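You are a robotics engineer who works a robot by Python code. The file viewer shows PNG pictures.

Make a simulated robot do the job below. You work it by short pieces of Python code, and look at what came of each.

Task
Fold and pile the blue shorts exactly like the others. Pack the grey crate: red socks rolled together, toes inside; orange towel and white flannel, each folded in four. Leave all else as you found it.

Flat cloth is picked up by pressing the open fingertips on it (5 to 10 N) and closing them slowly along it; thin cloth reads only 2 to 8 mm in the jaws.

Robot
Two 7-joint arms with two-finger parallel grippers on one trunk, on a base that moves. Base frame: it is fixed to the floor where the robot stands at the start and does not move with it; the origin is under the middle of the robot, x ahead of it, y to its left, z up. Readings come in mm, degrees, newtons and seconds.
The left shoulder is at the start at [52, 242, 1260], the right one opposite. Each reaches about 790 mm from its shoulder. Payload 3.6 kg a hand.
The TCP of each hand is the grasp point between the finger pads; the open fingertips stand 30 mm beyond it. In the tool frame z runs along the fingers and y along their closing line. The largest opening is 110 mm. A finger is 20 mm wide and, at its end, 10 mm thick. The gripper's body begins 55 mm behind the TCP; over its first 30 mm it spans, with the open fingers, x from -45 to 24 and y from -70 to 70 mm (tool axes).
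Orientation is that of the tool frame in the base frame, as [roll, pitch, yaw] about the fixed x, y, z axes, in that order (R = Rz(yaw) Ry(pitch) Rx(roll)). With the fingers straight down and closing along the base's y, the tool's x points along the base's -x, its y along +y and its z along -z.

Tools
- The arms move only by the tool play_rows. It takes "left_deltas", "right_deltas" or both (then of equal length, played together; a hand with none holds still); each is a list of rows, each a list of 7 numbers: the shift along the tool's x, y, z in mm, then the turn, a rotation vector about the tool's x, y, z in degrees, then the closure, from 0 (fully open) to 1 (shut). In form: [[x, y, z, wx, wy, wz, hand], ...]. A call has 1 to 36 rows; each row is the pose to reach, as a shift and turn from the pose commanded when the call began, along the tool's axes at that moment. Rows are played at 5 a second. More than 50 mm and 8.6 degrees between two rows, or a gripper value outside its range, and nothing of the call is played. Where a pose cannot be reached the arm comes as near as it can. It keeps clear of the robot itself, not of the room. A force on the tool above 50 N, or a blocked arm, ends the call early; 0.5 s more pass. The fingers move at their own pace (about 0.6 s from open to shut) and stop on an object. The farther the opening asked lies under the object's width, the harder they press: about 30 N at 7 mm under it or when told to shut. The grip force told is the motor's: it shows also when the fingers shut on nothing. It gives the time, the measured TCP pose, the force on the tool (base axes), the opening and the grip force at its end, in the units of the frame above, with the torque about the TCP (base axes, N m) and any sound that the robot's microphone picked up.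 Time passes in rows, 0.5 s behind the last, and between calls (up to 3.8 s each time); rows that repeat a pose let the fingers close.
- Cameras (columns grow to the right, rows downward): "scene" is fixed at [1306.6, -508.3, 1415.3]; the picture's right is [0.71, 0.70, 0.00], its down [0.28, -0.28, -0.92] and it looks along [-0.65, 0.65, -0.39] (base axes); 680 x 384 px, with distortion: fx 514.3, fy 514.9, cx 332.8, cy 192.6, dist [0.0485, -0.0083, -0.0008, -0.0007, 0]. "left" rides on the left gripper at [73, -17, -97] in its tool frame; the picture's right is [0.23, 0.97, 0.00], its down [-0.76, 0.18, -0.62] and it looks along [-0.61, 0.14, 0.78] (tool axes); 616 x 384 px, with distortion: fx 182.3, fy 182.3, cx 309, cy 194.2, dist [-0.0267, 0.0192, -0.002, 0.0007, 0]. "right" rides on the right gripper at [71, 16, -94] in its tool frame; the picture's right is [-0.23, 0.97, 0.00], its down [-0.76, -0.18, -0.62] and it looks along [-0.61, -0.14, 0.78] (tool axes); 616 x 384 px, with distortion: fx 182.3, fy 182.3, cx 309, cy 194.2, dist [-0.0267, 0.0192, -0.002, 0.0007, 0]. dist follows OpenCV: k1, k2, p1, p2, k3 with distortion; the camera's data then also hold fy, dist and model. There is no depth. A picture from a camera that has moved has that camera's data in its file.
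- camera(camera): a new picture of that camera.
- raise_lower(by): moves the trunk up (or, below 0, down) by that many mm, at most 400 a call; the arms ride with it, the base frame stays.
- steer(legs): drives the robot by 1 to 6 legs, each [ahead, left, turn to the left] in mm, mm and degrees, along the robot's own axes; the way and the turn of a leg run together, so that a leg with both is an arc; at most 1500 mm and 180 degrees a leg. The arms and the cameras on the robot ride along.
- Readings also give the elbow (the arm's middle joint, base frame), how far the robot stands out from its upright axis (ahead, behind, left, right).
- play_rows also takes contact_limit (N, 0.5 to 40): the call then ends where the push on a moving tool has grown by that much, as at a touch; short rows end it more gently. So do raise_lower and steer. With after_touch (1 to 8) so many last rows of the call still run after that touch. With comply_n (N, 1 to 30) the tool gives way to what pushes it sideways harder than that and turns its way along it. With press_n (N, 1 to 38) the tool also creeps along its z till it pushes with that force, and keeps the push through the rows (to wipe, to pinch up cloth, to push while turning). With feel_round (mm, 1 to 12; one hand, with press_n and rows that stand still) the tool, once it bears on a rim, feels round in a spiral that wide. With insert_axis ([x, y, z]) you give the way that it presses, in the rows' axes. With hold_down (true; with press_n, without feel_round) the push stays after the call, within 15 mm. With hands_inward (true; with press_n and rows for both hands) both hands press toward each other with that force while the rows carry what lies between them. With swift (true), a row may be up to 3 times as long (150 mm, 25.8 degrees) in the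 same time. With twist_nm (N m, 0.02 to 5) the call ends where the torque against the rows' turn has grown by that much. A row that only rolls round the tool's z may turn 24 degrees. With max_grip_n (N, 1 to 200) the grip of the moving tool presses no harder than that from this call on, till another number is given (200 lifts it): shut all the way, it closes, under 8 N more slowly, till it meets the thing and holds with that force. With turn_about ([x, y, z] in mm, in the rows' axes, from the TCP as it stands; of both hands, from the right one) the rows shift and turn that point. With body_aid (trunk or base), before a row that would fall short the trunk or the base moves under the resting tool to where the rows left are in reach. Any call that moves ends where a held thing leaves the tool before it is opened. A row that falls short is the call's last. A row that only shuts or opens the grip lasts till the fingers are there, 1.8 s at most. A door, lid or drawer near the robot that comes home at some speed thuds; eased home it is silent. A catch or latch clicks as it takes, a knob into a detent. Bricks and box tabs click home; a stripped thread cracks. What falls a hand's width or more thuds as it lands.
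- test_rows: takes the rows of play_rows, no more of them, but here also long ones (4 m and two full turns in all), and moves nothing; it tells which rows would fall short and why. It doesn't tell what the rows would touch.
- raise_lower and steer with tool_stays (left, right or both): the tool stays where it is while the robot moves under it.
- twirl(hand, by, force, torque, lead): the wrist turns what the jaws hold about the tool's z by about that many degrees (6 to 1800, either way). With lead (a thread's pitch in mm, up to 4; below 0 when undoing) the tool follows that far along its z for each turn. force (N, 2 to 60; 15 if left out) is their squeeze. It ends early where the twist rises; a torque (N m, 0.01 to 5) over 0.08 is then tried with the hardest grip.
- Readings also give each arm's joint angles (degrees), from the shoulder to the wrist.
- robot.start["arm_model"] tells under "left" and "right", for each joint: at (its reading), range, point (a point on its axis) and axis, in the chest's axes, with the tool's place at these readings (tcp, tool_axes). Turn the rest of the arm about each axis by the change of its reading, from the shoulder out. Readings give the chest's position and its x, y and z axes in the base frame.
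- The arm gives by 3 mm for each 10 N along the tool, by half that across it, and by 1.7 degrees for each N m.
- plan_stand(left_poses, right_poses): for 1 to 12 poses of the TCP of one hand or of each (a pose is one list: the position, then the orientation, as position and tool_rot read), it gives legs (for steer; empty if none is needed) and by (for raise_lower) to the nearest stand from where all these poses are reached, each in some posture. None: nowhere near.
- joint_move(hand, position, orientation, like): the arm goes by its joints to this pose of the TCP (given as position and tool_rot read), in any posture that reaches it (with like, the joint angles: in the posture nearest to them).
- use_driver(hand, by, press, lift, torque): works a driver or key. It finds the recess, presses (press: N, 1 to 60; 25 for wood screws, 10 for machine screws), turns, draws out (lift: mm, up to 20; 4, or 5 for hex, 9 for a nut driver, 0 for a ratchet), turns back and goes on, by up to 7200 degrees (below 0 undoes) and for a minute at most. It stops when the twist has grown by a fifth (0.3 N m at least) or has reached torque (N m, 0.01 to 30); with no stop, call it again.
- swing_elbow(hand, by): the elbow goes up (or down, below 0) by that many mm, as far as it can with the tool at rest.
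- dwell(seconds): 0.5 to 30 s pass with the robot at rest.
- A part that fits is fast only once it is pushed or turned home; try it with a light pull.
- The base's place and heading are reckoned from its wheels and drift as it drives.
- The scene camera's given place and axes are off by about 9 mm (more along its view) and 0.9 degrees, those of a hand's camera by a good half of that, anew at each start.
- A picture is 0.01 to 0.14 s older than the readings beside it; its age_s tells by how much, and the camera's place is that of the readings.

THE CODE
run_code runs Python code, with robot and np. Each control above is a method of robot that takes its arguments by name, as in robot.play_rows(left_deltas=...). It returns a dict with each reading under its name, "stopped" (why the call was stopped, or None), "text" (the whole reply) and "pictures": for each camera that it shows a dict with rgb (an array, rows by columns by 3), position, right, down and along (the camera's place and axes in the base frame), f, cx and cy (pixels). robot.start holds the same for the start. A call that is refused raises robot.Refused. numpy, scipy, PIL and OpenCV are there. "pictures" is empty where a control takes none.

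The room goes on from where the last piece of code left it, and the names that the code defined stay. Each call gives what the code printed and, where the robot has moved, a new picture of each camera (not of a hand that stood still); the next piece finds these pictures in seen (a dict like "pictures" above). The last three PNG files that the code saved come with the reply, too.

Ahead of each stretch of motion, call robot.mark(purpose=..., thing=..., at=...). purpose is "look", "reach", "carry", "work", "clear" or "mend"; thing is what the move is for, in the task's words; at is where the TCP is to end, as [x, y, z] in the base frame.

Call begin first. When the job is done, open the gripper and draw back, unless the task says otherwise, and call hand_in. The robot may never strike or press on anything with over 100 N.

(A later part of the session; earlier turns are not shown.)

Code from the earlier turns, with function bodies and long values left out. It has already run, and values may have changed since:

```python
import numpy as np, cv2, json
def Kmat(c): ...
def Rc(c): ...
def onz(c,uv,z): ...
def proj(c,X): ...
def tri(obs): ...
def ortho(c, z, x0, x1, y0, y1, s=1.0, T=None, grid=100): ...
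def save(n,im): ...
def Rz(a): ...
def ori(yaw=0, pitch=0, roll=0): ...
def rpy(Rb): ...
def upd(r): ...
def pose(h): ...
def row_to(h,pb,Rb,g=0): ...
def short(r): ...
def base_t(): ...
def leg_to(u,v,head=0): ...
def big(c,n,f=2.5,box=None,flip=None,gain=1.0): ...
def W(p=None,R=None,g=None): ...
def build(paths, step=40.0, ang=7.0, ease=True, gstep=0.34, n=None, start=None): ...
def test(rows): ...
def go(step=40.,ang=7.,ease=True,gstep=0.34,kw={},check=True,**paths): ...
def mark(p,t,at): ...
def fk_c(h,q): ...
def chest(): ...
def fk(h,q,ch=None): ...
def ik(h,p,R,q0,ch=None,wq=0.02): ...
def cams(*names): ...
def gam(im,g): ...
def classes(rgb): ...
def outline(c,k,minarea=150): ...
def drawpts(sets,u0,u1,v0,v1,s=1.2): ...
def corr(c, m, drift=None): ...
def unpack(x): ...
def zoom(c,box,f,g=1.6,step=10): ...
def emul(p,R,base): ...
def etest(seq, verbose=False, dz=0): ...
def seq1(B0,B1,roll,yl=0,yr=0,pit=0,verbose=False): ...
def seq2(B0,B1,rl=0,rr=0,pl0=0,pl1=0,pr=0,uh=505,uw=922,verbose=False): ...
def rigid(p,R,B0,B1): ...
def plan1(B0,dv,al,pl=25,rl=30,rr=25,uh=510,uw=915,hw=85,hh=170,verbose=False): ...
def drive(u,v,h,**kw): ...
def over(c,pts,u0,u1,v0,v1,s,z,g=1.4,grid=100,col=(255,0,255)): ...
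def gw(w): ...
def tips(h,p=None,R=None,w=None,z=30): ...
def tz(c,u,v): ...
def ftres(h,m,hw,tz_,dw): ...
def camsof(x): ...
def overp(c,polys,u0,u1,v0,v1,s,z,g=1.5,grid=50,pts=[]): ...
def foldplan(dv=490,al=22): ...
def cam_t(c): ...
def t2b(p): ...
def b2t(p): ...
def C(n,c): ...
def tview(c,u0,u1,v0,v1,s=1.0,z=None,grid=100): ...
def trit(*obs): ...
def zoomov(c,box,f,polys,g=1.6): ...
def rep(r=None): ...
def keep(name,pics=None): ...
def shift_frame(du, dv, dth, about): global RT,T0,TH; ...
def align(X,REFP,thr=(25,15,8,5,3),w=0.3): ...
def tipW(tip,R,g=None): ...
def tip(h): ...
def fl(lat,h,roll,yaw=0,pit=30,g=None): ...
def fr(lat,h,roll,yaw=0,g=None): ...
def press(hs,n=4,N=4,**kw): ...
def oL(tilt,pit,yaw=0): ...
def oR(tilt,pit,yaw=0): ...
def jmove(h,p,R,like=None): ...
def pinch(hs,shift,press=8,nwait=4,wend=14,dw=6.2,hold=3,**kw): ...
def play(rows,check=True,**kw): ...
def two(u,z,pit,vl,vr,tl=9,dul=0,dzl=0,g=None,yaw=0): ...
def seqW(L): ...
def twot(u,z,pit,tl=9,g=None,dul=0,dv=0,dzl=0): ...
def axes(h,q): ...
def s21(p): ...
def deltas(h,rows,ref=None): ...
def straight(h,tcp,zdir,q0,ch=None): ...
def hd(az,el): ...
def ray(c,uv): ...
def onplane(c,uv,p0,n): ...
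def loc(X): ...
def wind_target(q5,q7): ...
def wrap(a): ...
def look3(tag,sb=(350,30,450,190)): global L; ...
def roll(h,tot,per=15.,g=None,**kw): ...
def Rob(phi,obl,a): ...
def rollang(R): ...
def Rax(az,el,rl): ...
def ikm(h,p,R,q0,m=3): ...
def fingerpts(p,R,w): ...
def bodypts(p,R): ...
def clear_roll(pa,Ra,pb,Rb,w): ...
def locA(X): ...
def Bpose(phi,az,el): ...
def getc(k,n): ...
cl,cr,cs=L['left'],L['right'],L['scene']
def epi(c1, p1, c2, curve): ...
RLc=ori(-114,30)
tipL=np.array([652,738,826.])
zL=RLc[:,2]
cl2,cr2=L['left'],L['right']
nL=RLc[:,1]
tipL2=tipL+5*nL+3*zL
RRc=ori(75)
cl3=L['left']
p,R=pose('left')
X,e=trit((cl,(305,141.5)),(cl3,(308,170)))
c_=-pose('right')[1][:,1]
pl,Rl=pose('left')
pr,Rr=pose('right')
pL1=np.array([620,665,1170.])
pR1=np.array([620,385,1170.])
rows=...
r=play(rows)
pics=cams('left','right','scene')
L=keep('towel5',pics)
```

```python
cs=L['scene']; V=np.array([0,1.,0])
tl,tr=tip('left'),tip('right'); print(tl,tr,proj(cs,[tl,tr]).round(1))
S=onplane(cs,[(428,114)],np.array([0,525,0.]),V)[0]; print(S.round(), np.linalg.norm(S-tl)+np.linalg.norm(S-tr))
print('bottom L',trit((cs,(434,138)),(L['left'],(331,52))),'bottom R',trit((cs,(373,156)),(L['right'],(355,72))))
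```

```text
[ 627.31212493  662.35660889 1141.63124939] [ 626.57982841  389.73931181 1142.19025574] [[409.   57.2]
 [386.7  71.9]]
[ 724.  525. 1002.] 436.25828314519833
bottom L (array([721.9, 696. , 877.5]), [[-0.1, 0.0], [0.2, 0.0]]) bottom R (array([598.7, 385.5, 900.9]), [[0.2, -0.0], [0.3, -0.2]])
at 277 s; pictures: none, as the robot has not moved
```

```python
def two(u,vc,half,z,tl,tr,pit,gl=None,gr=None,dz=0):
    return dict(left=tipW([u,vc+half,z+dz],oL(tl,pit),gl),right=tipW([u,vc-half,z-dz],oR(tr,pit),gr))
def seq(*L_): return {h:[d[h] for d in L_] for h in L_[0]}
mark('work','orange towel',[590,290,1165])
r=go(step=30,**seq(two(590,514,218,1140,10,10,10))); rep(r)
mark('carry','orange towel',[570,10,1165])
r=drive(240,230,0); rep(r)
pics=cams('left','right','scene'); L=keep('towel6',pics)
save('a',zoom(L['scene'],(280,20,450,220),5,1.5))
```

```text
stopped: None t 278.3 []
left [ 584.   736.8 1169.4] z [ 0.18 -0.17 -0.97] y [0.98 0.   0.18] F [-0.6 -0.3 -0.6] w 3.8 gf 5.9 J [87, 67, -58, 141, 140, -118, 24]
right [ 585.5  290.5 1168.6] z [ 0.17  0.17 -0.97] y [-0.98 -0.   -0.18] F [ 0.3 -0.1 -0.8] w 4.1 gf 30.1 J [85, 62, -56, 139, 140, -121, 26]
base [258.8 513.9  -1.4] chest [ 288.  512. 1263.]
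leg [ -15.3 -284.1    1.4]
stopped: None t 280.8 []
left [ 561.5  456.4 1168.7] z [ 0.18 -0.17 -0.97] y [0.98 0.03 0.18] F [-0.4 -0.4 -0.5] w 3.8 gf 5.8 J [87, 67, -58, 141, 140, -118, 25]
right [ 573.3   11.1 1169.1] z [ 0.17  0.18 -0.97] y [-0.98 -0.03 -0.17] F [ 0.3  0.2 -0.6] w 4.1 gf 30.0 J [85, 62, -56, 139, 140, -121, 26]
base [238.9 223.2   0. ] chest [ 271.  225. 1263.]
at 281 s; pictures: scene, right, left, a.png
```

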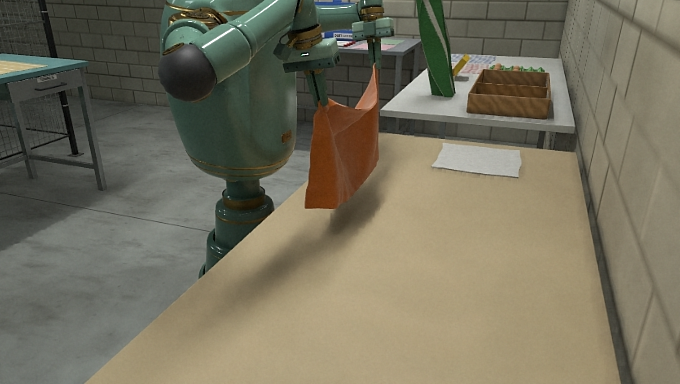

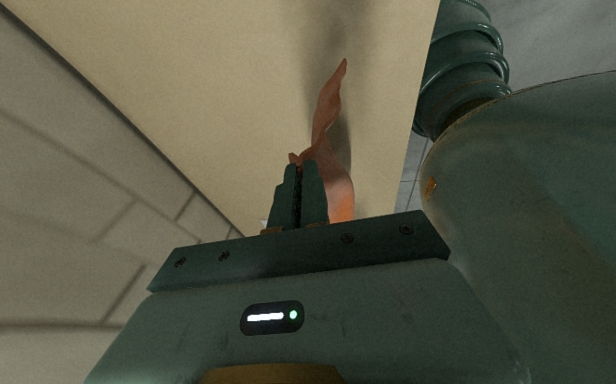

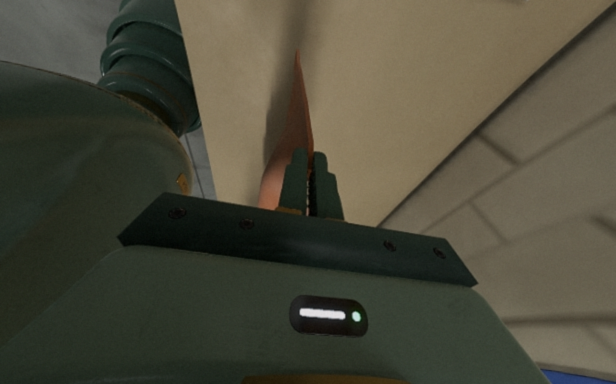

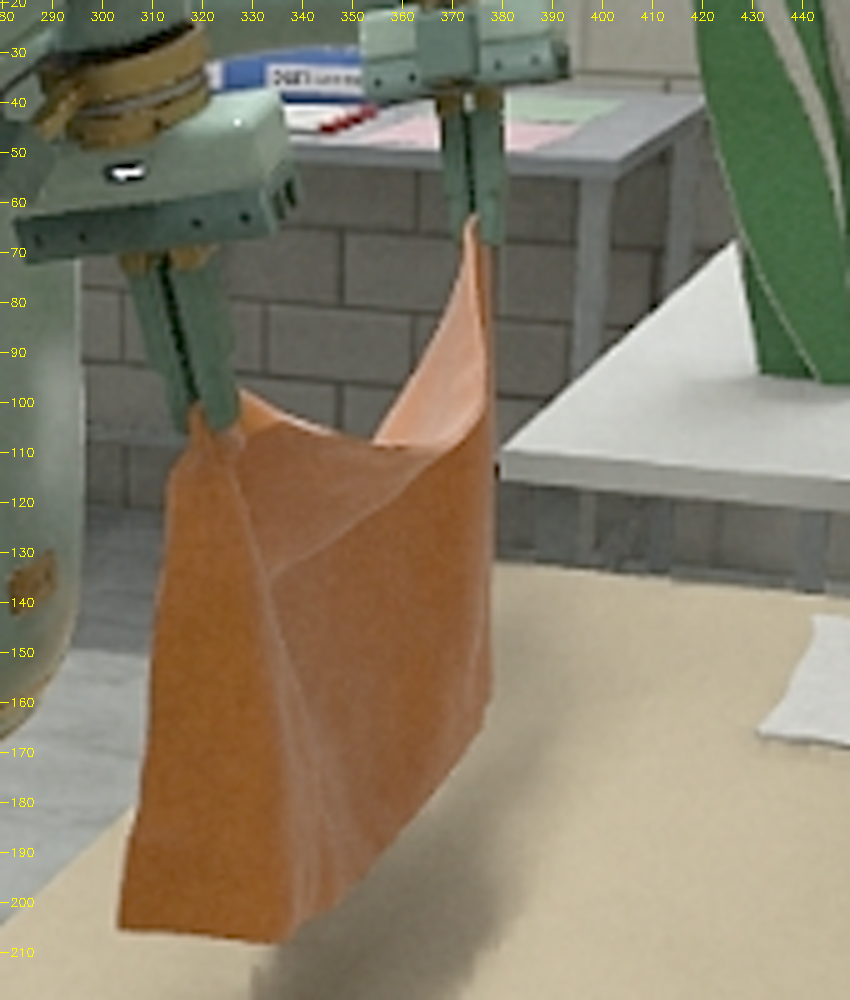

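```python
cs=L['scene']; tl,tr=tip('left'),tip('right'); print(tl.round(),tr.round(),proj(cs,[tl,tr]).round(1))
edge=[((327.5,97.5),60),((342,105),130),((355,108),185),((366,108),235),((374,104),290),((376.5,96),345),((375.5,78),410)]
P=np.array([onplane(cs,[p],np.array([0,v,0.]),V)[0] for p,v in edge]); print(P.round())
Q=np.r_[[tr+[8,0,0]],P,[tl+[0,0,25]]]; print(np.linalg.norm(np.diff(Q,axis=0),axis=1).sum())
a=trit((cs,(378,158)),(L['left'],(297.5,50))); b=trit((cs,(303,205)),(L['right'],(345,58))); print(a,b,np.linalg.norm(a[0]-b[0]))
```

```text
[ 567.  451. 1140.] [ 578.   16. 1140.] [[371.7  67.7]
 [319.3 101.9]]
[[ 580.   60. 1140.]
 [ 590.  130. 1108.]
 [ 604.  185. 1090.]
 [ 617.  235. 1079.]
 [ 622.  290. 1077.]
 [ 613.  345. 1085.]
 [ 590.  410. 1120.]]
487.8259318606372
(array([585.9, 469.2, 864.9]), [[-1.7, 0.1], [3.0, -0.2]]) (array([544.9,  -4.2, 904.2]), [[0.2, -0.0], [0.2, -0.2]]) 476.7945574353801
at 281 s; pictures: none, as the robot has not moved
```

```python
mark('work','orange towel',[575,-10,1130])
r=go(step=20,**seq(two(575,228,229,1105,6,6,8,dz=12))); 
r=go(step=4,ease=False,kw=dict(contact_limit=2.0),**seq(two(575,228,244,1105,6,6,8,dz=12))); rep(r)
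pics=cams('left','right','scene'); L=keep('towel7',pics)
save('a',zoom(L['scene'],(280,50,450,250),5,1.5))
print(np.linalg.norm(tip('left')-tip('right')))
```

```text
STOP stopped in row 4 (right hand): the force on the tool changed by as much as was asked; the commanded pose now lies on the row's line, as far along as the tool got []
stopped: stopped in row 4 (right hand): the force on the tool changed by as much as was asked; the commanded pose now lies on the row's line, as far along as the tool got t 284.5 ["stopped in row 4 (right hand): the force on the tool changed by as much as was asked; the commanded pose now lies on the row's line, as far along as the tool got"]
left [ 570.3  471.2 1147.1] z [ 0.14 -0.11 -0.98] y [ 0.99 -0.    0.14] F [-0.4 -1.7 -0.6] w 3.8 gf 6.1 J [84, 67, -60, 139, 138, -121, 22]
right [ 570.4  -14.3 1122.1] z [ 0.14  0.11 -0.98] y [-0.99 -0.   -0.14] F [-0.   1.7 -0.4] w 4.1 gf 29.9 J [77, 66, -58, 141, 132, -120, 23]
base [239.  223.5   0. ] chest [ 270.  224. 1263.]
479.8494932367852
at 285 s; pictures: scene, right, left, a.png
```

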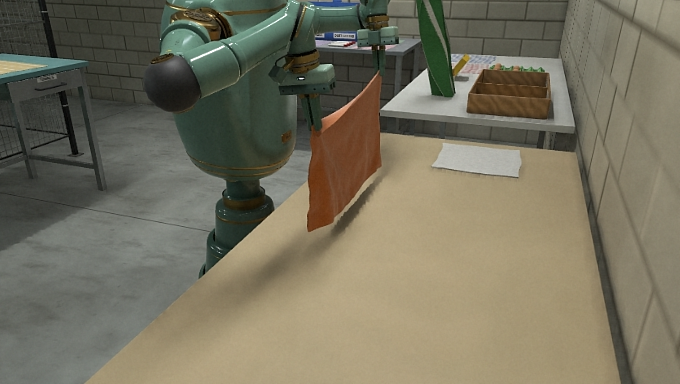

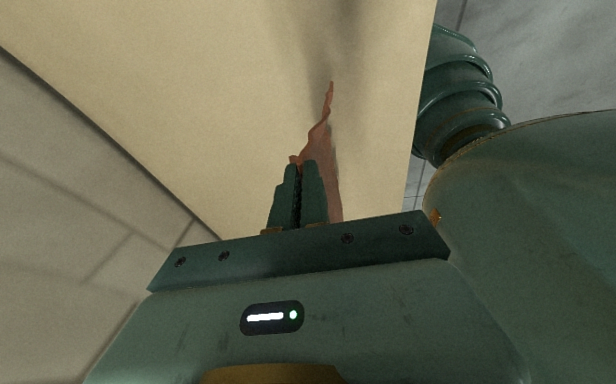

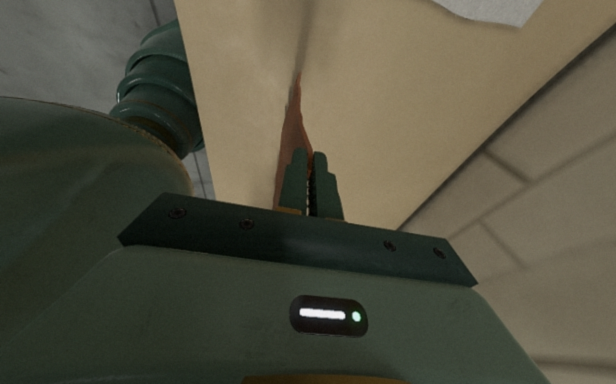

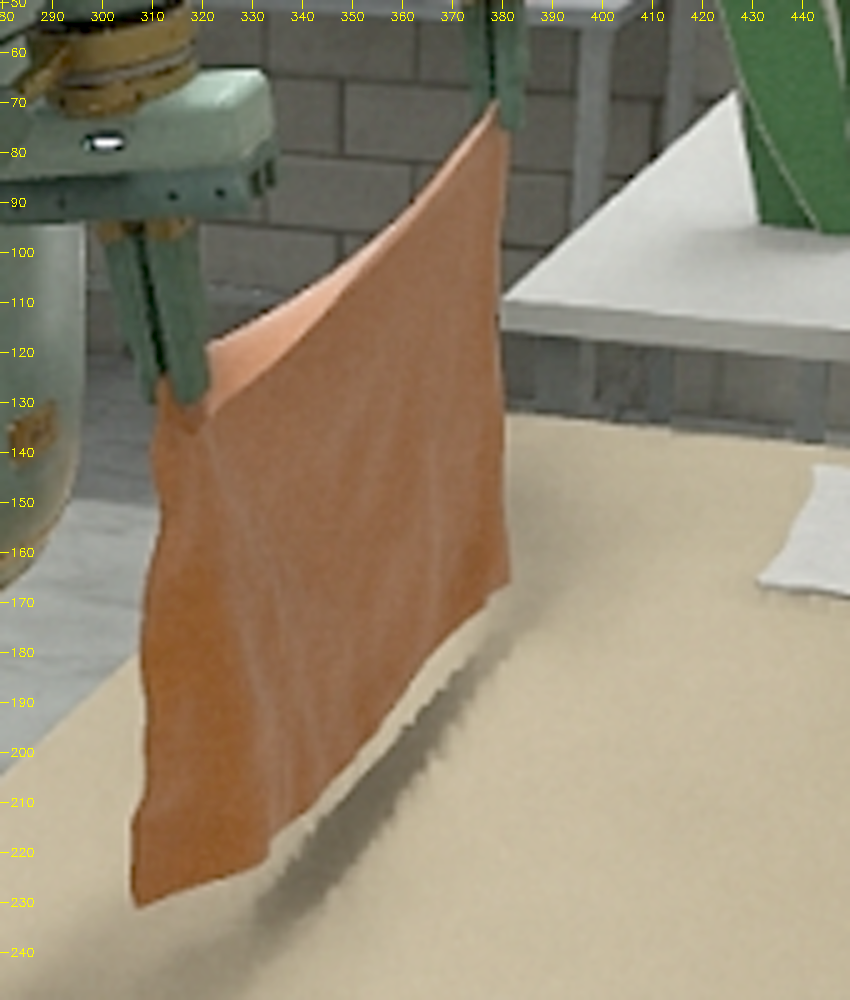

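```python
cs=L['scene']
a=trit((cs,(381.5,165.5)),(L['left'],(298.5,71))); b=trit((cs,(307,231)),(L['right'],(331,81))); print(a,b,tip('left').round(),tip('right').round())
def two(u,vc,half,z,tl,tr,pit,gl=None,gr=None,dz=0,du=0):
    return dict(left=tipW([u+du,vc+half,z+dz],oL(tl,pit),gl),right=tipW([u-du,vc-half,z-dz],oR(tr,pit),gr))
S_=seq(two(600,228,237,1066,6,6,6,dz=12),two(670,228,237,1035,6,6,6,dz=12,du=3),two(750,228,237,983,6,6,10,dz=11,du=4),two(822,228,237,912,6,6,18,dz=10,du=6))
rows=build(S_,step=28); print(len(rows['left']),test(rows))
mark('work','orange towel',[807,-10,930])
r=play(rows); rep(r)
pics=cams('left','right','scene'); L=keep('towel8',pics)
save('a',zoom(L['scene'],(300,110,480,270),5,1.5))
```

```text
(array([594. , 474.1, 839.8]), [[-2.5, 0.1], [4.2, -0.3]]) (array([558.8, -15.2, 845.6]), [[0.4, -0.1], [0.4, -0.4]]) [ 574.  468. 1118.] [ 575.  -11. 1093.]
13 every row is in reach
stopped: None t 290.0 []
left [819.  469.4 950.9] z [ 0.3  -0.1  -0.95] y [ 0.95 -0.    0.3 ] F [-0.2 -2.2 -0.2] w 3.6 gf 6.1 J [58, 36, -55, 82, 83, -93, -28]
right [806.9 -13.8 931.7] z [ 0.3   0.1  -0.95] y [-0.95 -0.   -0.3 ] F [-0.   1.7 -0.2] w 4.1 gf 29.8 J [54, 37, -54, 85, 80, -92, -26]
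base [239.  223.5   0. ] chest [ 271.  224. 1264.]
at 290 s; pictures: scene, right, left, a.png
```

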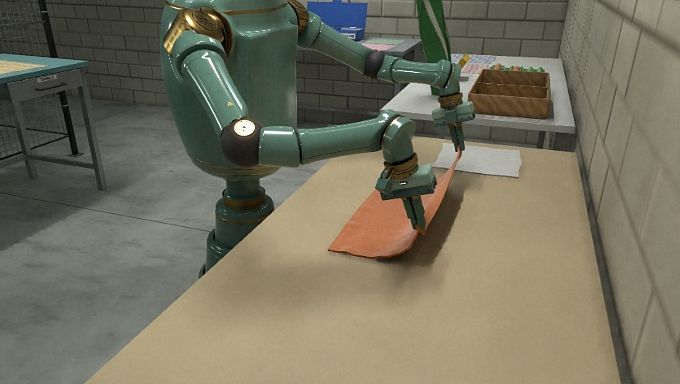

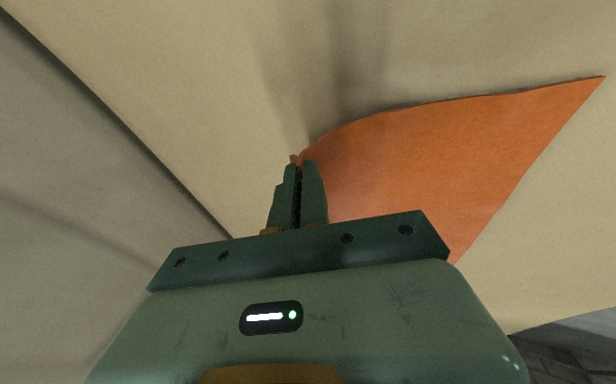

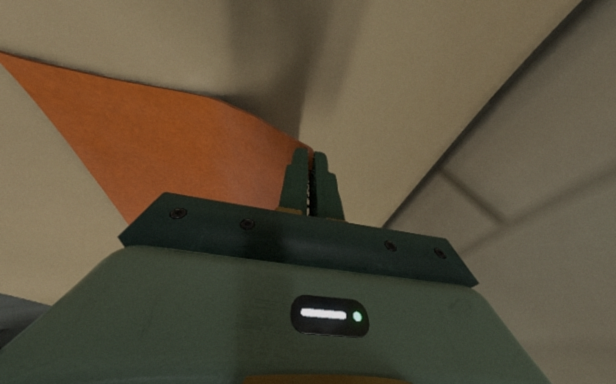

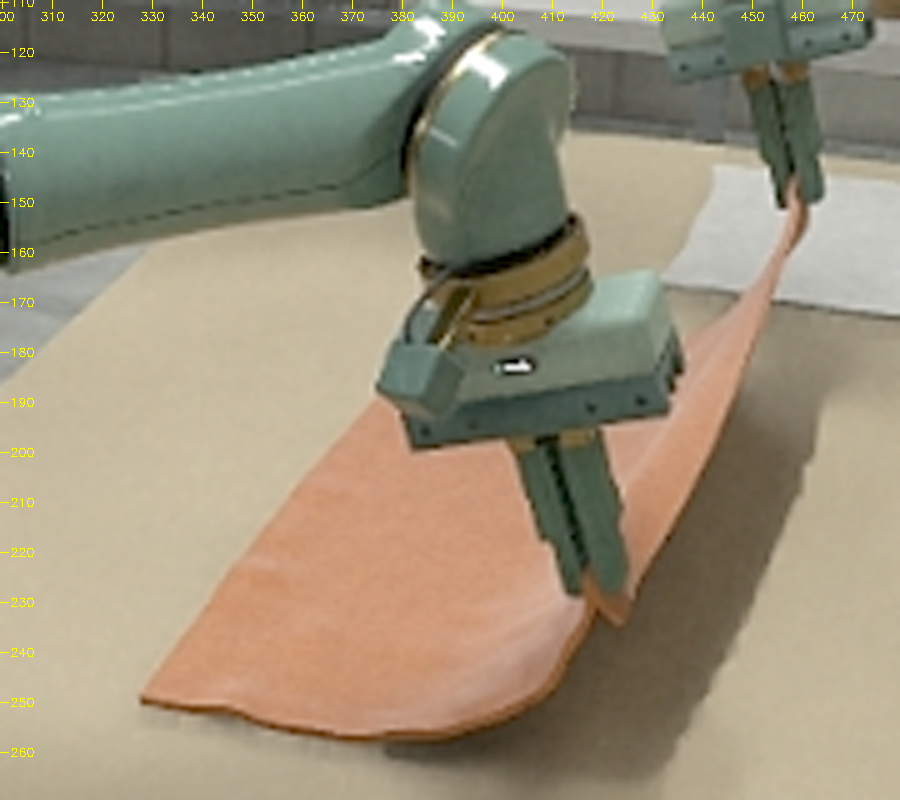

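```python
cl,cr,cs=L['left'],L['right'],L['scene']
print('R',onz(cr,[(604,76),(560,83),(500,93),(450,99),(400,109),(530,165),(490,217),(453,262)],805).round(0)[:,:2].tolist())
print('L',onz(cl,[(0,53),(60,67),(130,81),(213,96),(0,64),(50,125),(100,187),(127,221)],805).round(0)[:,:2].tolist())
print('S',onz(cs,[(327.5,249.5),(360,207),(375,190),(372,257)],805).round(0)[:,:2].tolist())
print(tip('left').round(),tip('right').round())
save('a',zoom(cl,(250,120,370,220),8,1.8)); save('b',zoom(cr,(250,120,370,220),8,1.8))
```

```text
R [[611.0, -18.0], [629.0, -18.0], [662.0, -18.0], [696.0, -19.0], [738.0, -15.0], [609.0, 60.0], [609.0, 149.0], [613.0, 294.0]]
L [[618.0, 467.0], [642.0, 466.0], [683.0, 466.0], [752.0, 463.0], [613.0, 459.0], [608.0, 413.0], [606.0, 331.0], [605.0, 256.0]]
S [[607.0, -13.0], [608.0, 235.0], [614.0, 363.0], [713.0, -9.0]]
[828. 466. 922.] [816. -11. 903.]
at 290 s; pictures: a.png, b.png
```

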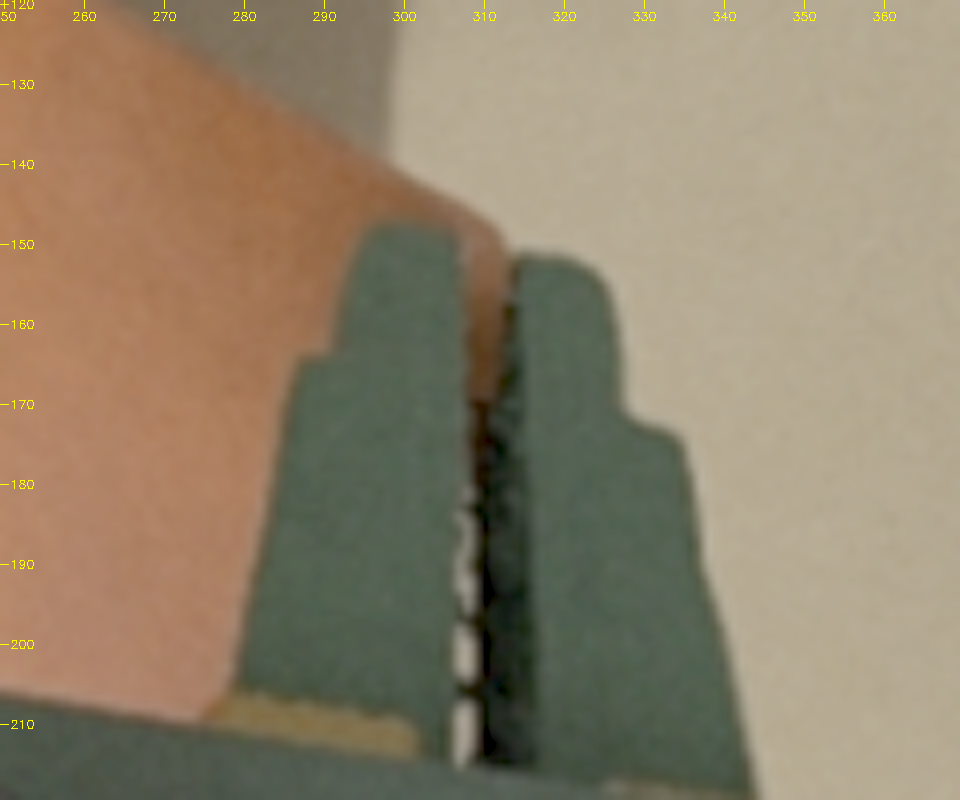

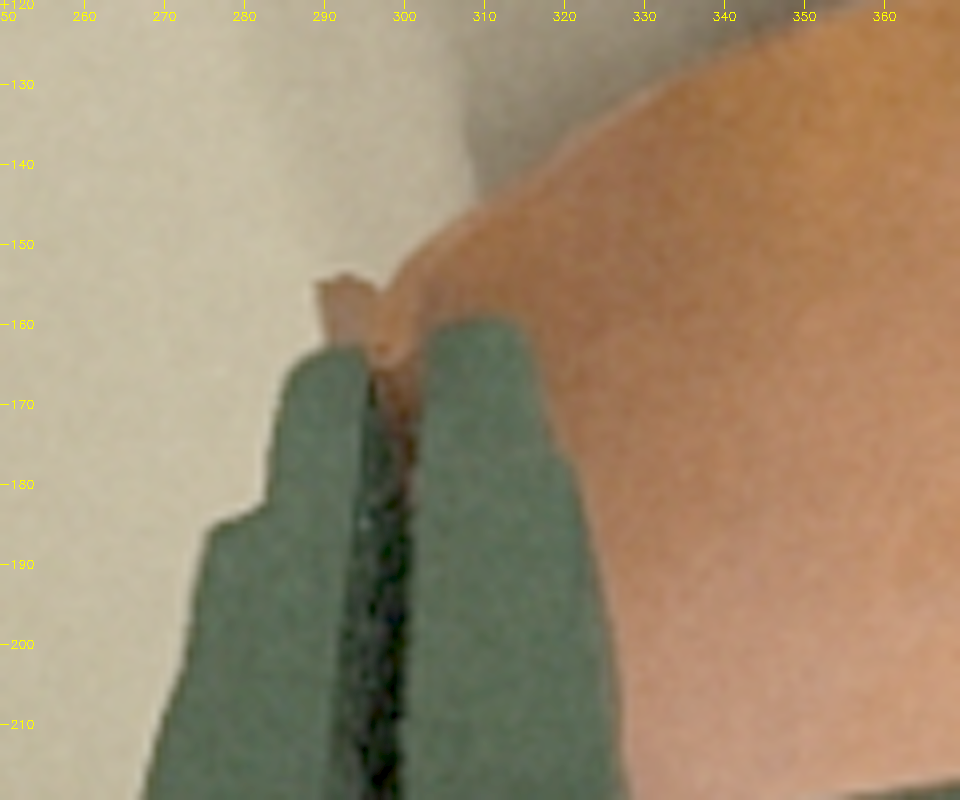

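```python
S_=seq(two(790,227,235,915,6,6,26,dz=7,du=2),two(725,226,234,890,5,5,38,dz=3,du=-5),two(680,226,233,852,4,4,46,dz=1,du=-8),two(656,226,233,828,3,3,48,dz=0,du=-9))
rows=build(S_,step=24); print(len(rows['left']),test(rows))
for h in rows: print(bodypts(*rows[h][-1][:2])[:,2].min())
mark('work','orange towel',[643,-8,848])
r=play(rows); rep(r)
pics=cams('left','right','scene'); L=keep('towel9',pics)
save('a',zoom(L['scene'],(290,140,440,280),6,1.5)); save('b',zoom(L['left'],(130,20,480,240),3,1.6)); save('c',zoom(L['right'],(130,20,480,240),3,1.6))
```

```text
11 every row is in reach
831.9375468733837
831.9375468733837
stopped: None t 293.1 []
left [625.3 460.3 846.9] z [ 0.74 -0.05 -0.67] y [0.67 0.   0.74] F [-0.1 -0.4  0.3] w 3.6 gf 5.7 J [13, 53, -59, 121, 4, -66, 7]
right [642.7  -8.1 846.2] z [ 0.75  0.06 -0.66] y [-0.67  0.   -0.75] F [ 0.7 -0.8 -1. ] w 4.1 gf 30.0 J [13, 51, -55, 119, 5, -65, 4]
base [239.  223.5   0. ] chest [ 271.  224. 1264.]
at 293 s; pictures: scene, right, left, a.png, b.png, c.png
```

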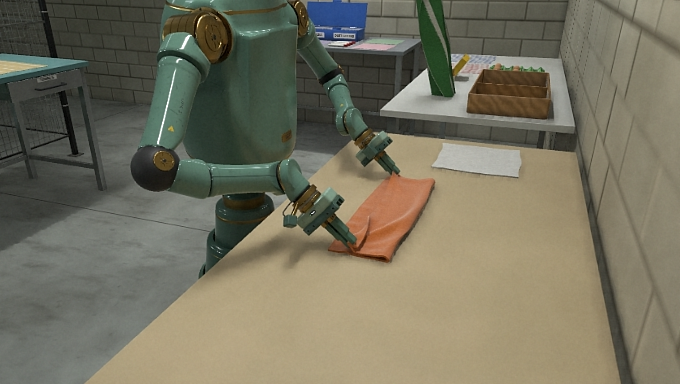

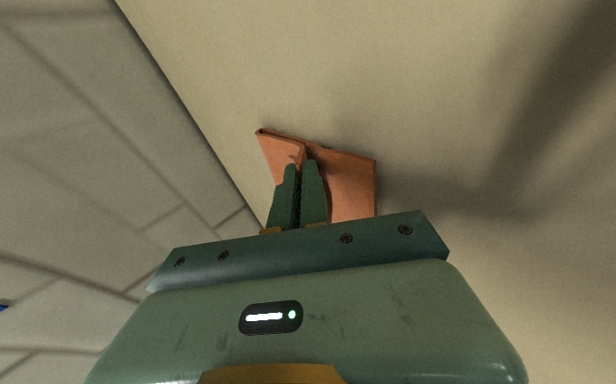

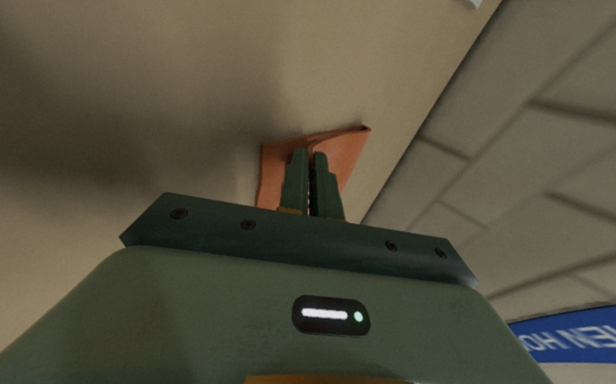

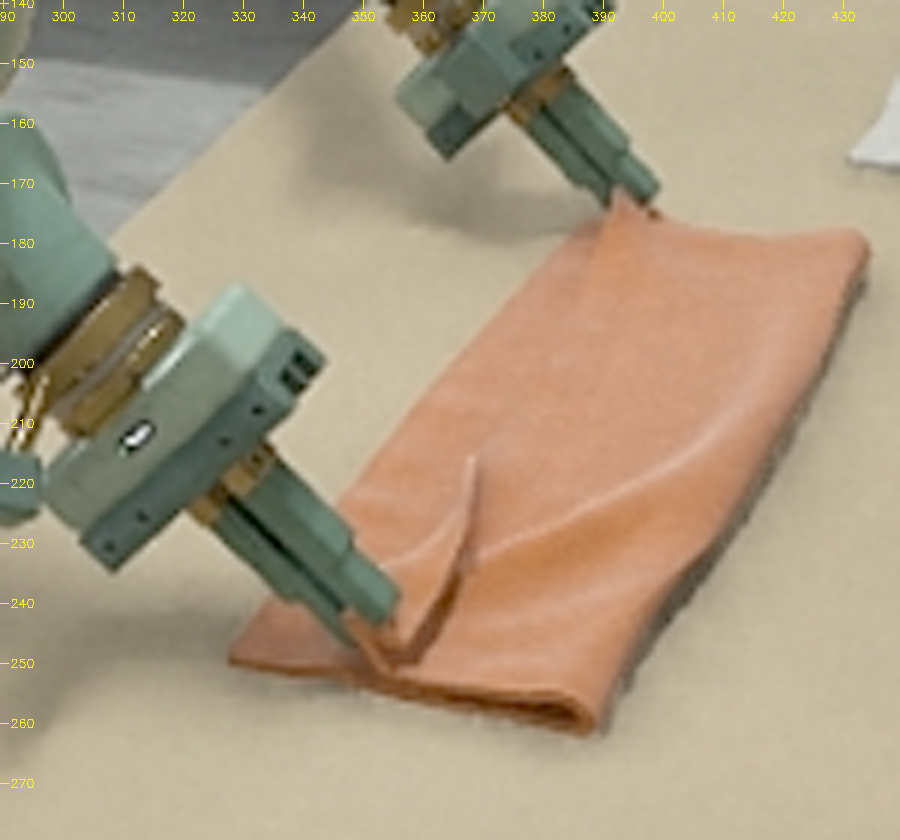

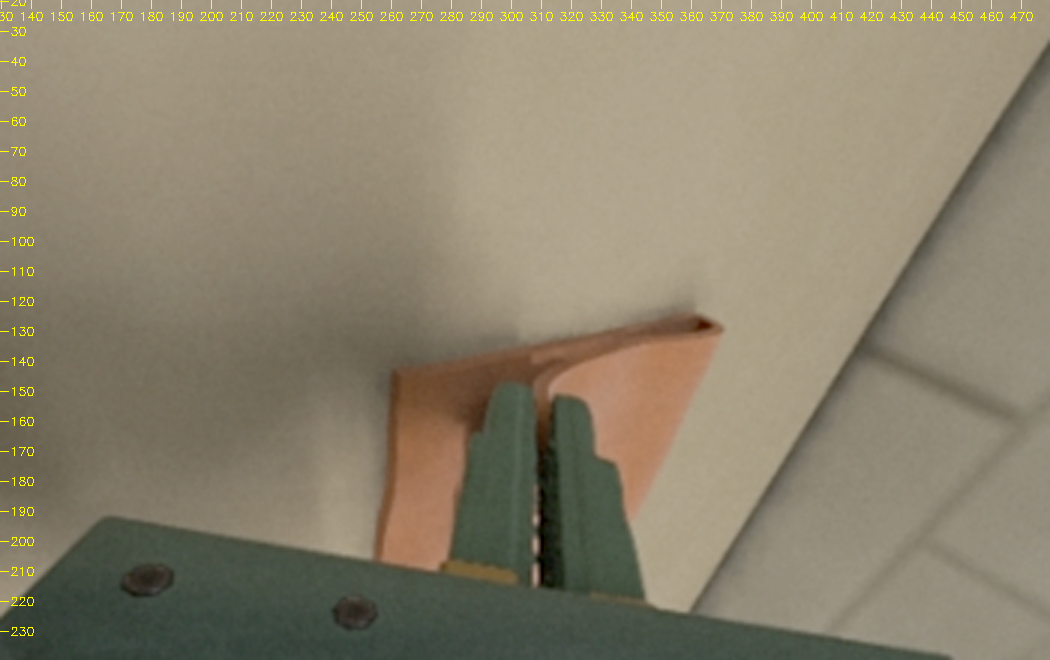

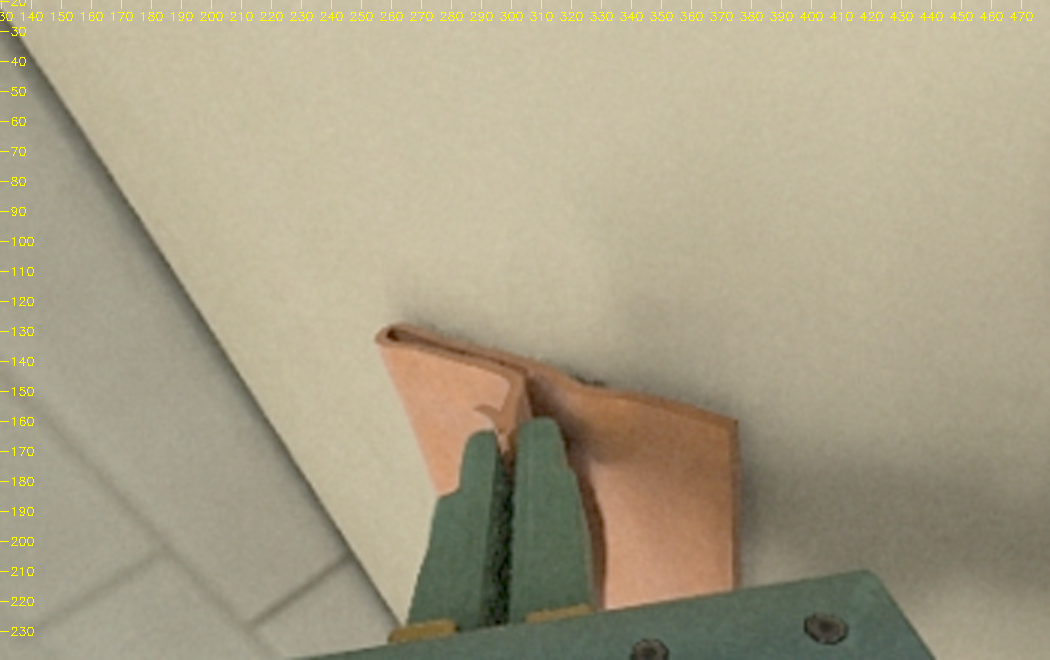

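```python
cl,cr,cs=L['left'],L['right'],L['scene']
print('R corner',onz(cr,[(375.5,160)],806).round(0),'fold',onz(cr,[(255,132),(265,158),(274,180)],812).round(0)[:,:2].tolist(),'top touch',onz(cr,(302,144),812).round(0))
print('L corner',onz(cl,[(260.5,143)],806).round(0),'fold',onz(cl,[(370,129),(355,162),(341,192)],812).round(0)[:,:2].tolist())
print('S fold',onz(cs,[(389,259),(397,241),(409,228),(420,208),(434.5,181)],813).round(0)[:,:2].tolist())
print('S near',onz(cs,[(327.5,249.5),(347,222),(365,200),(385,178)],806).round(0)[:,:2].tolist())
save('a',zoom(cs,(320,165,440,270),9,1.0))
g=cs['rgb'].astype(float)[165:270,320:440].mean(2); g=cv2.resize(np.clip((g-135)*5+100,0,255),None,fx=9,fy=9,interpolation=cv2.INTER_CUBIC); save('b',np.clip(g,0,255).astype(np.uint8))
```

```text
R corner [609. -23. 806.] fold [[770.0, -19.0], [776.0, 19.0], [779.0, 60.0]] top touch [677. -23. 812.]
L corner [616. 469. 806.] fold [[791.0, 457.0], [793.0, 403.0], [794.0, 340.0]]
S fold [[754.0, -18.0], [751.0, 69.0], [763.0, 144.0], [765.0, 268.0], [768.0, 474.0]]
S near [[608.0, -14.0], [605.0, 135.0], [608.0, 282.0], [618.0, 463.0]]
at 293 s; pictures: a.png, b.png
```

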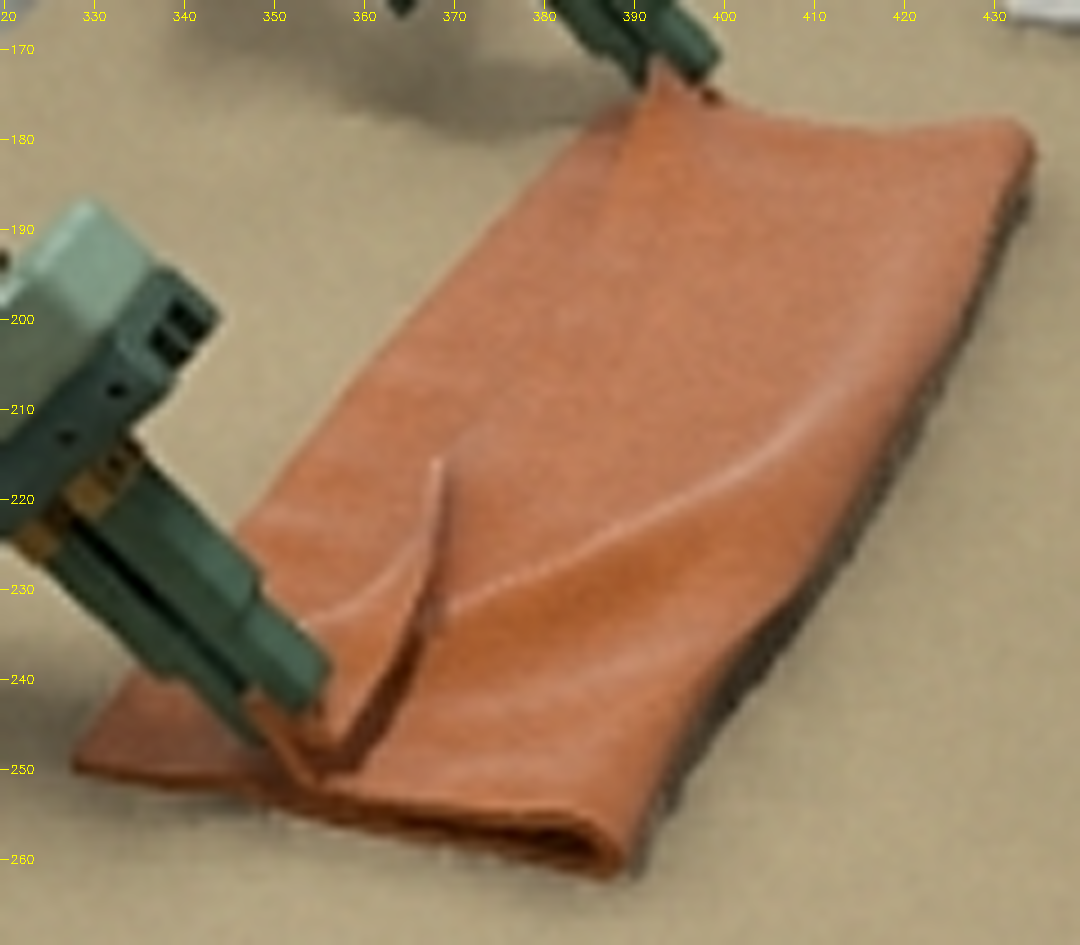

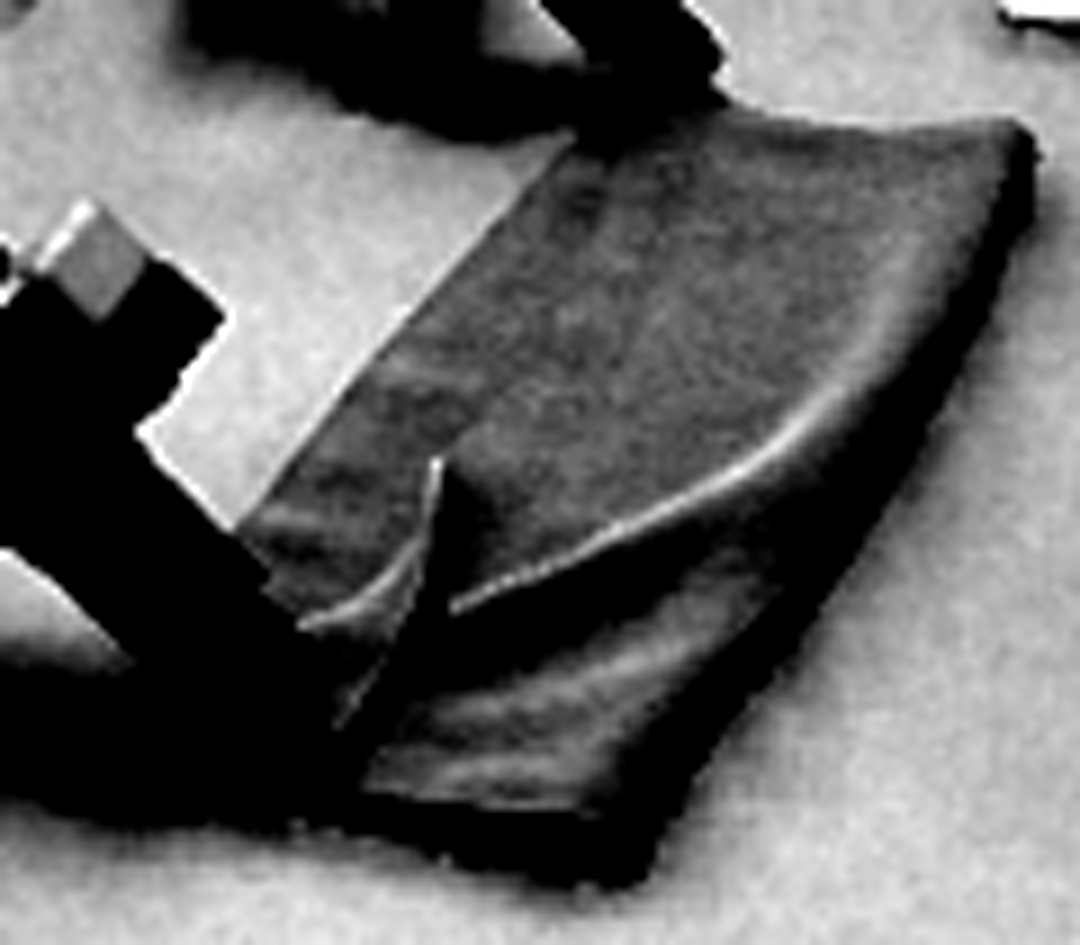

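```python
print(onz(cs,[(372,212),(380,199),(388,187)],812).round(0)[:,:2].tolist())
mark('work','orange towel',[632,-12,846])
r=go(step=8,**seq(two(650,225,238,829,3,3,48,du=-10),two(645,225,238,827,3,3,49,du=-10))); rep(r)
pics=cams('left','right','scene'); L=keep('towel10',pics); cs=L['scene']
def contrast(c,box,f,lo,gain):
    x0,y0,x1,y1=box; g=c['rgb'].astype(float)[y0:y1,x0:x1].mean(2); g=cv2.resize(np.clip((g-lo)*gain,0,255),None,fx=f,fy=f,interpolation=cv2.INTER_CUBIC); return np.clip(g,0,255).astype(np.uint8)
save('a',zoom(cs,(320,165,440,270),9,1.0)); save('b',contrast(cs,(320,165,440,270),9,112,5))
print(onz(cs,[(327.5,249.5),(347,222),(365,200),(385,178)],806).round(0)[:,:2].tolist())
```

```text
[[651.0, 202.0], [649.0, 290.0], [648.0, 382.0]]
stopped: None t 294.1 []
left [612.  464.6 846.2] z [ 0.76 -0.05 -0.65] y [0.65 0.   0.76] F [-0.1 -0.9  0.2] w 3.6 gf 5.9 J [10, 54, -58, 122, -1, -66, 9]
right [632.3 -14.4 847.3] z [ 0.75  0.05 -0.66] y [-0.66 -0.   -0.75] F [ 0.6 -0.2 -0.8] w 4.1 gf 30.6 J [11, 53, -55, 120, 3, -65, 5]
base [239.  223.5   0. ] chest [ 271.  224. 1264.]
[[608.0, -14.0], [605.0, 135.0], [608.0, 282.0], [618.0, 463.0]]
at 294 s; pictures: scene, right, left, a.png, b.png
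```

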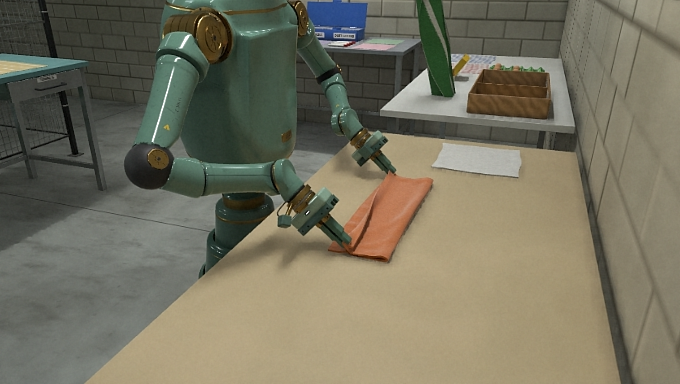

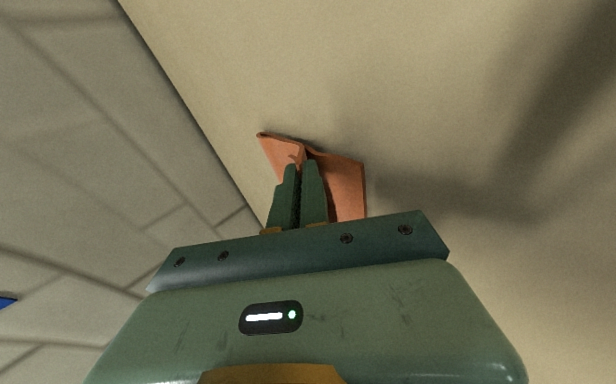

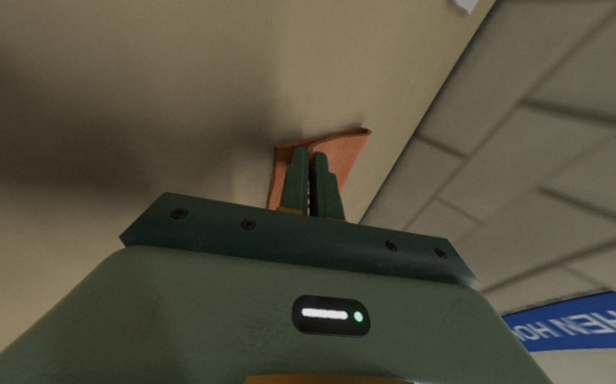

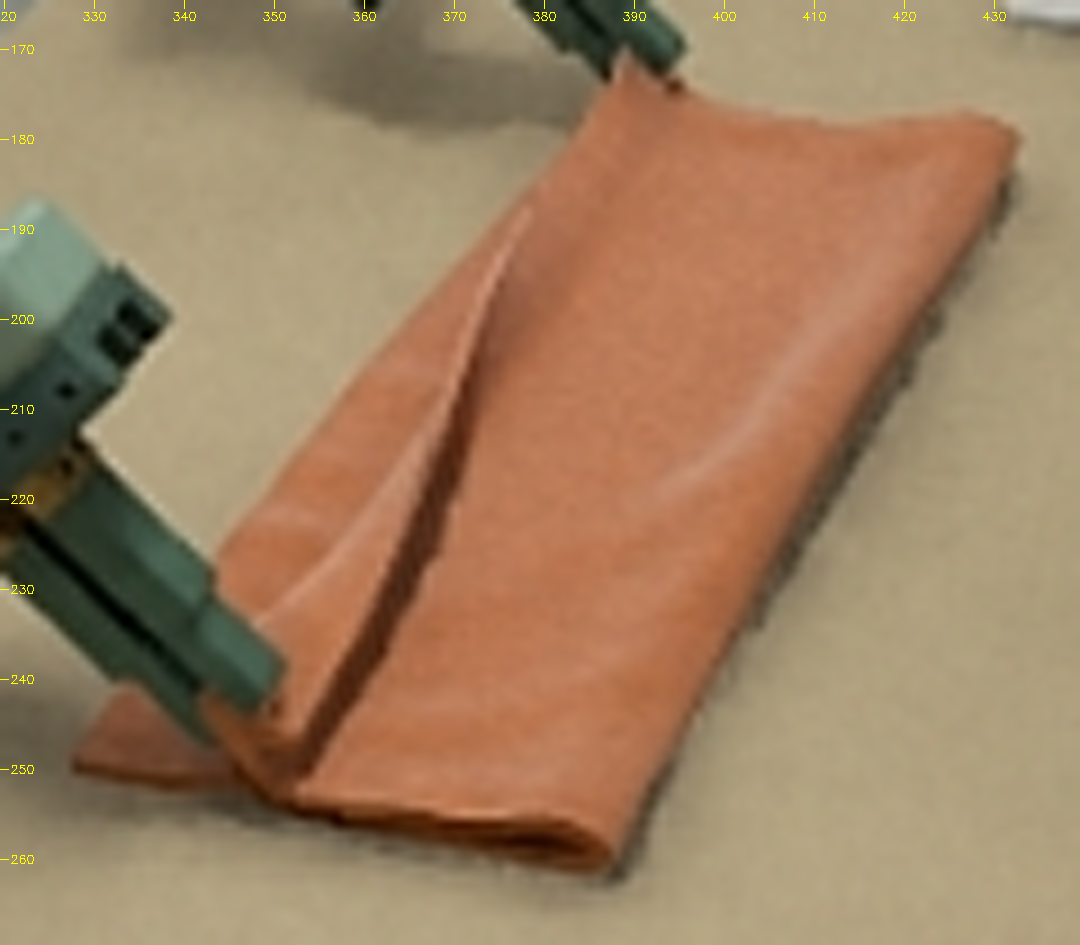

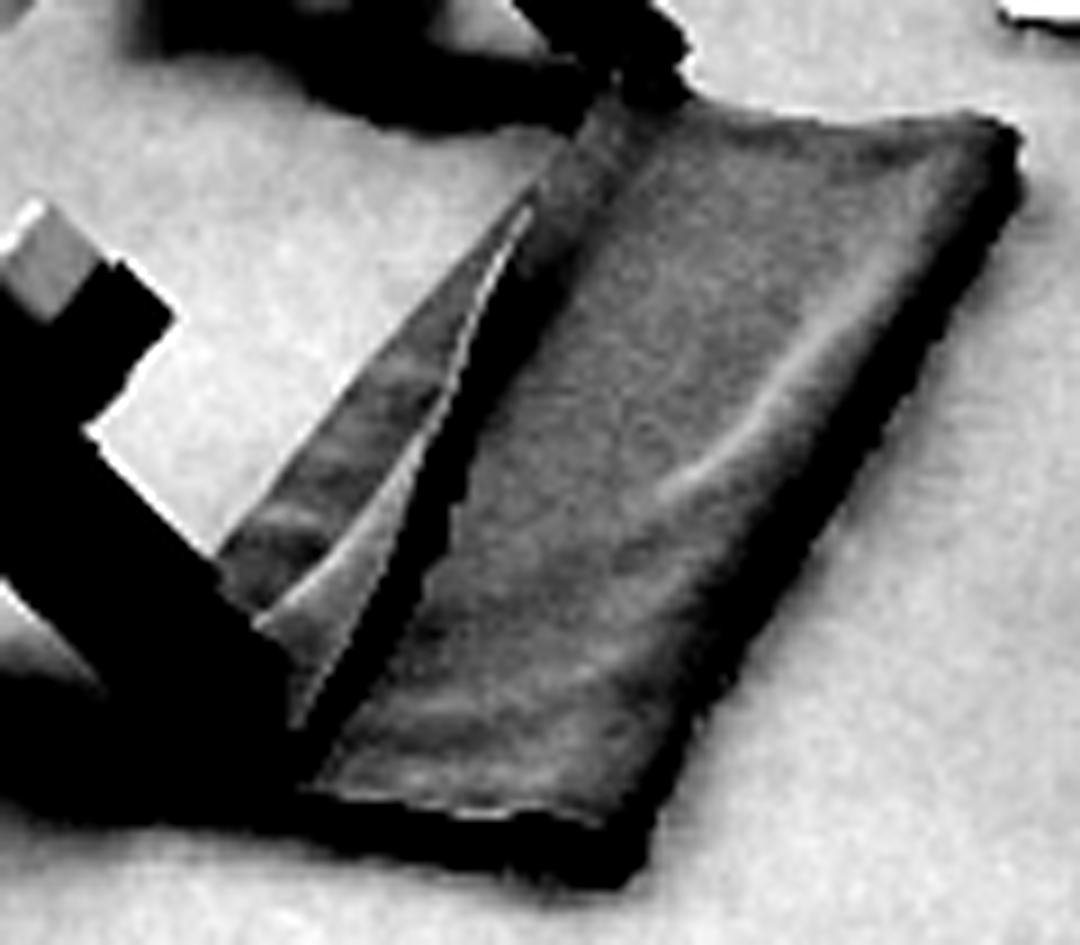

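```python
def rel_rows(h,back,inw,w=26):
    p,R=pose(h); up=R[:,1]*np.sign(R[2,1]); z=R[:,2]; p0=p+inw
    return [(p+inw*0.6,R,1.0),(p0+up*4,R,gw(12)),(p0+up*(w/2-3),R,gw(w))]+[(p0+up*(w/2-3)+np.array(b,float),R,gw(w)) for b in back]
back=[(-6,0,1),(-16,0,3),(-28,0,6),(-40,0,11),(-48,0,16)]
rows={'left':rel_rows('left',back,np.array([0,-4,0.])),'right':rel_rows('right',back,np.array([0,4,0.]))}
print(test(rows))
mark('clear','orange towel',rows['right'][-1][0])
r=play(rows); rep(r)
pics=cams('left','right','scene'); L=keep('towel11',pics); cs=L['scene']
save('a',zoom(cs,(310,160,440,270),8,1.0)); save('b',zoom(L['left'],(250,70,450,230),5,1.6)); save('c',zoom(L['right'],(170,70,370,230),5,1.6))
```

```text
every row is in reach
stopped: None t 296.7 []
left [570.9 459.9 869.9] z [ 0.76 -0.05 -0.65] y [ 0.65 -0.    0.76] F [-0.6 -0.3  0.4] w 25.7 gf 0.0 J [4, 58, -58, 131, -3, -72, 12]
right [590.8  -9.9 870.1] z [ 0.75  0.05 -0.65] y [-0.66  0.   -0.76] F [ 0.7 -0.9 -0.8] w 25.7 gf 0.2 J [4, 56, -54, 129, 0, -71, 8]
base [239.  223.5   0. ] chest [ 270.  224. 1264.]
at 297 s; pictures: scene, right, left, a.png, b.png, c.png
```

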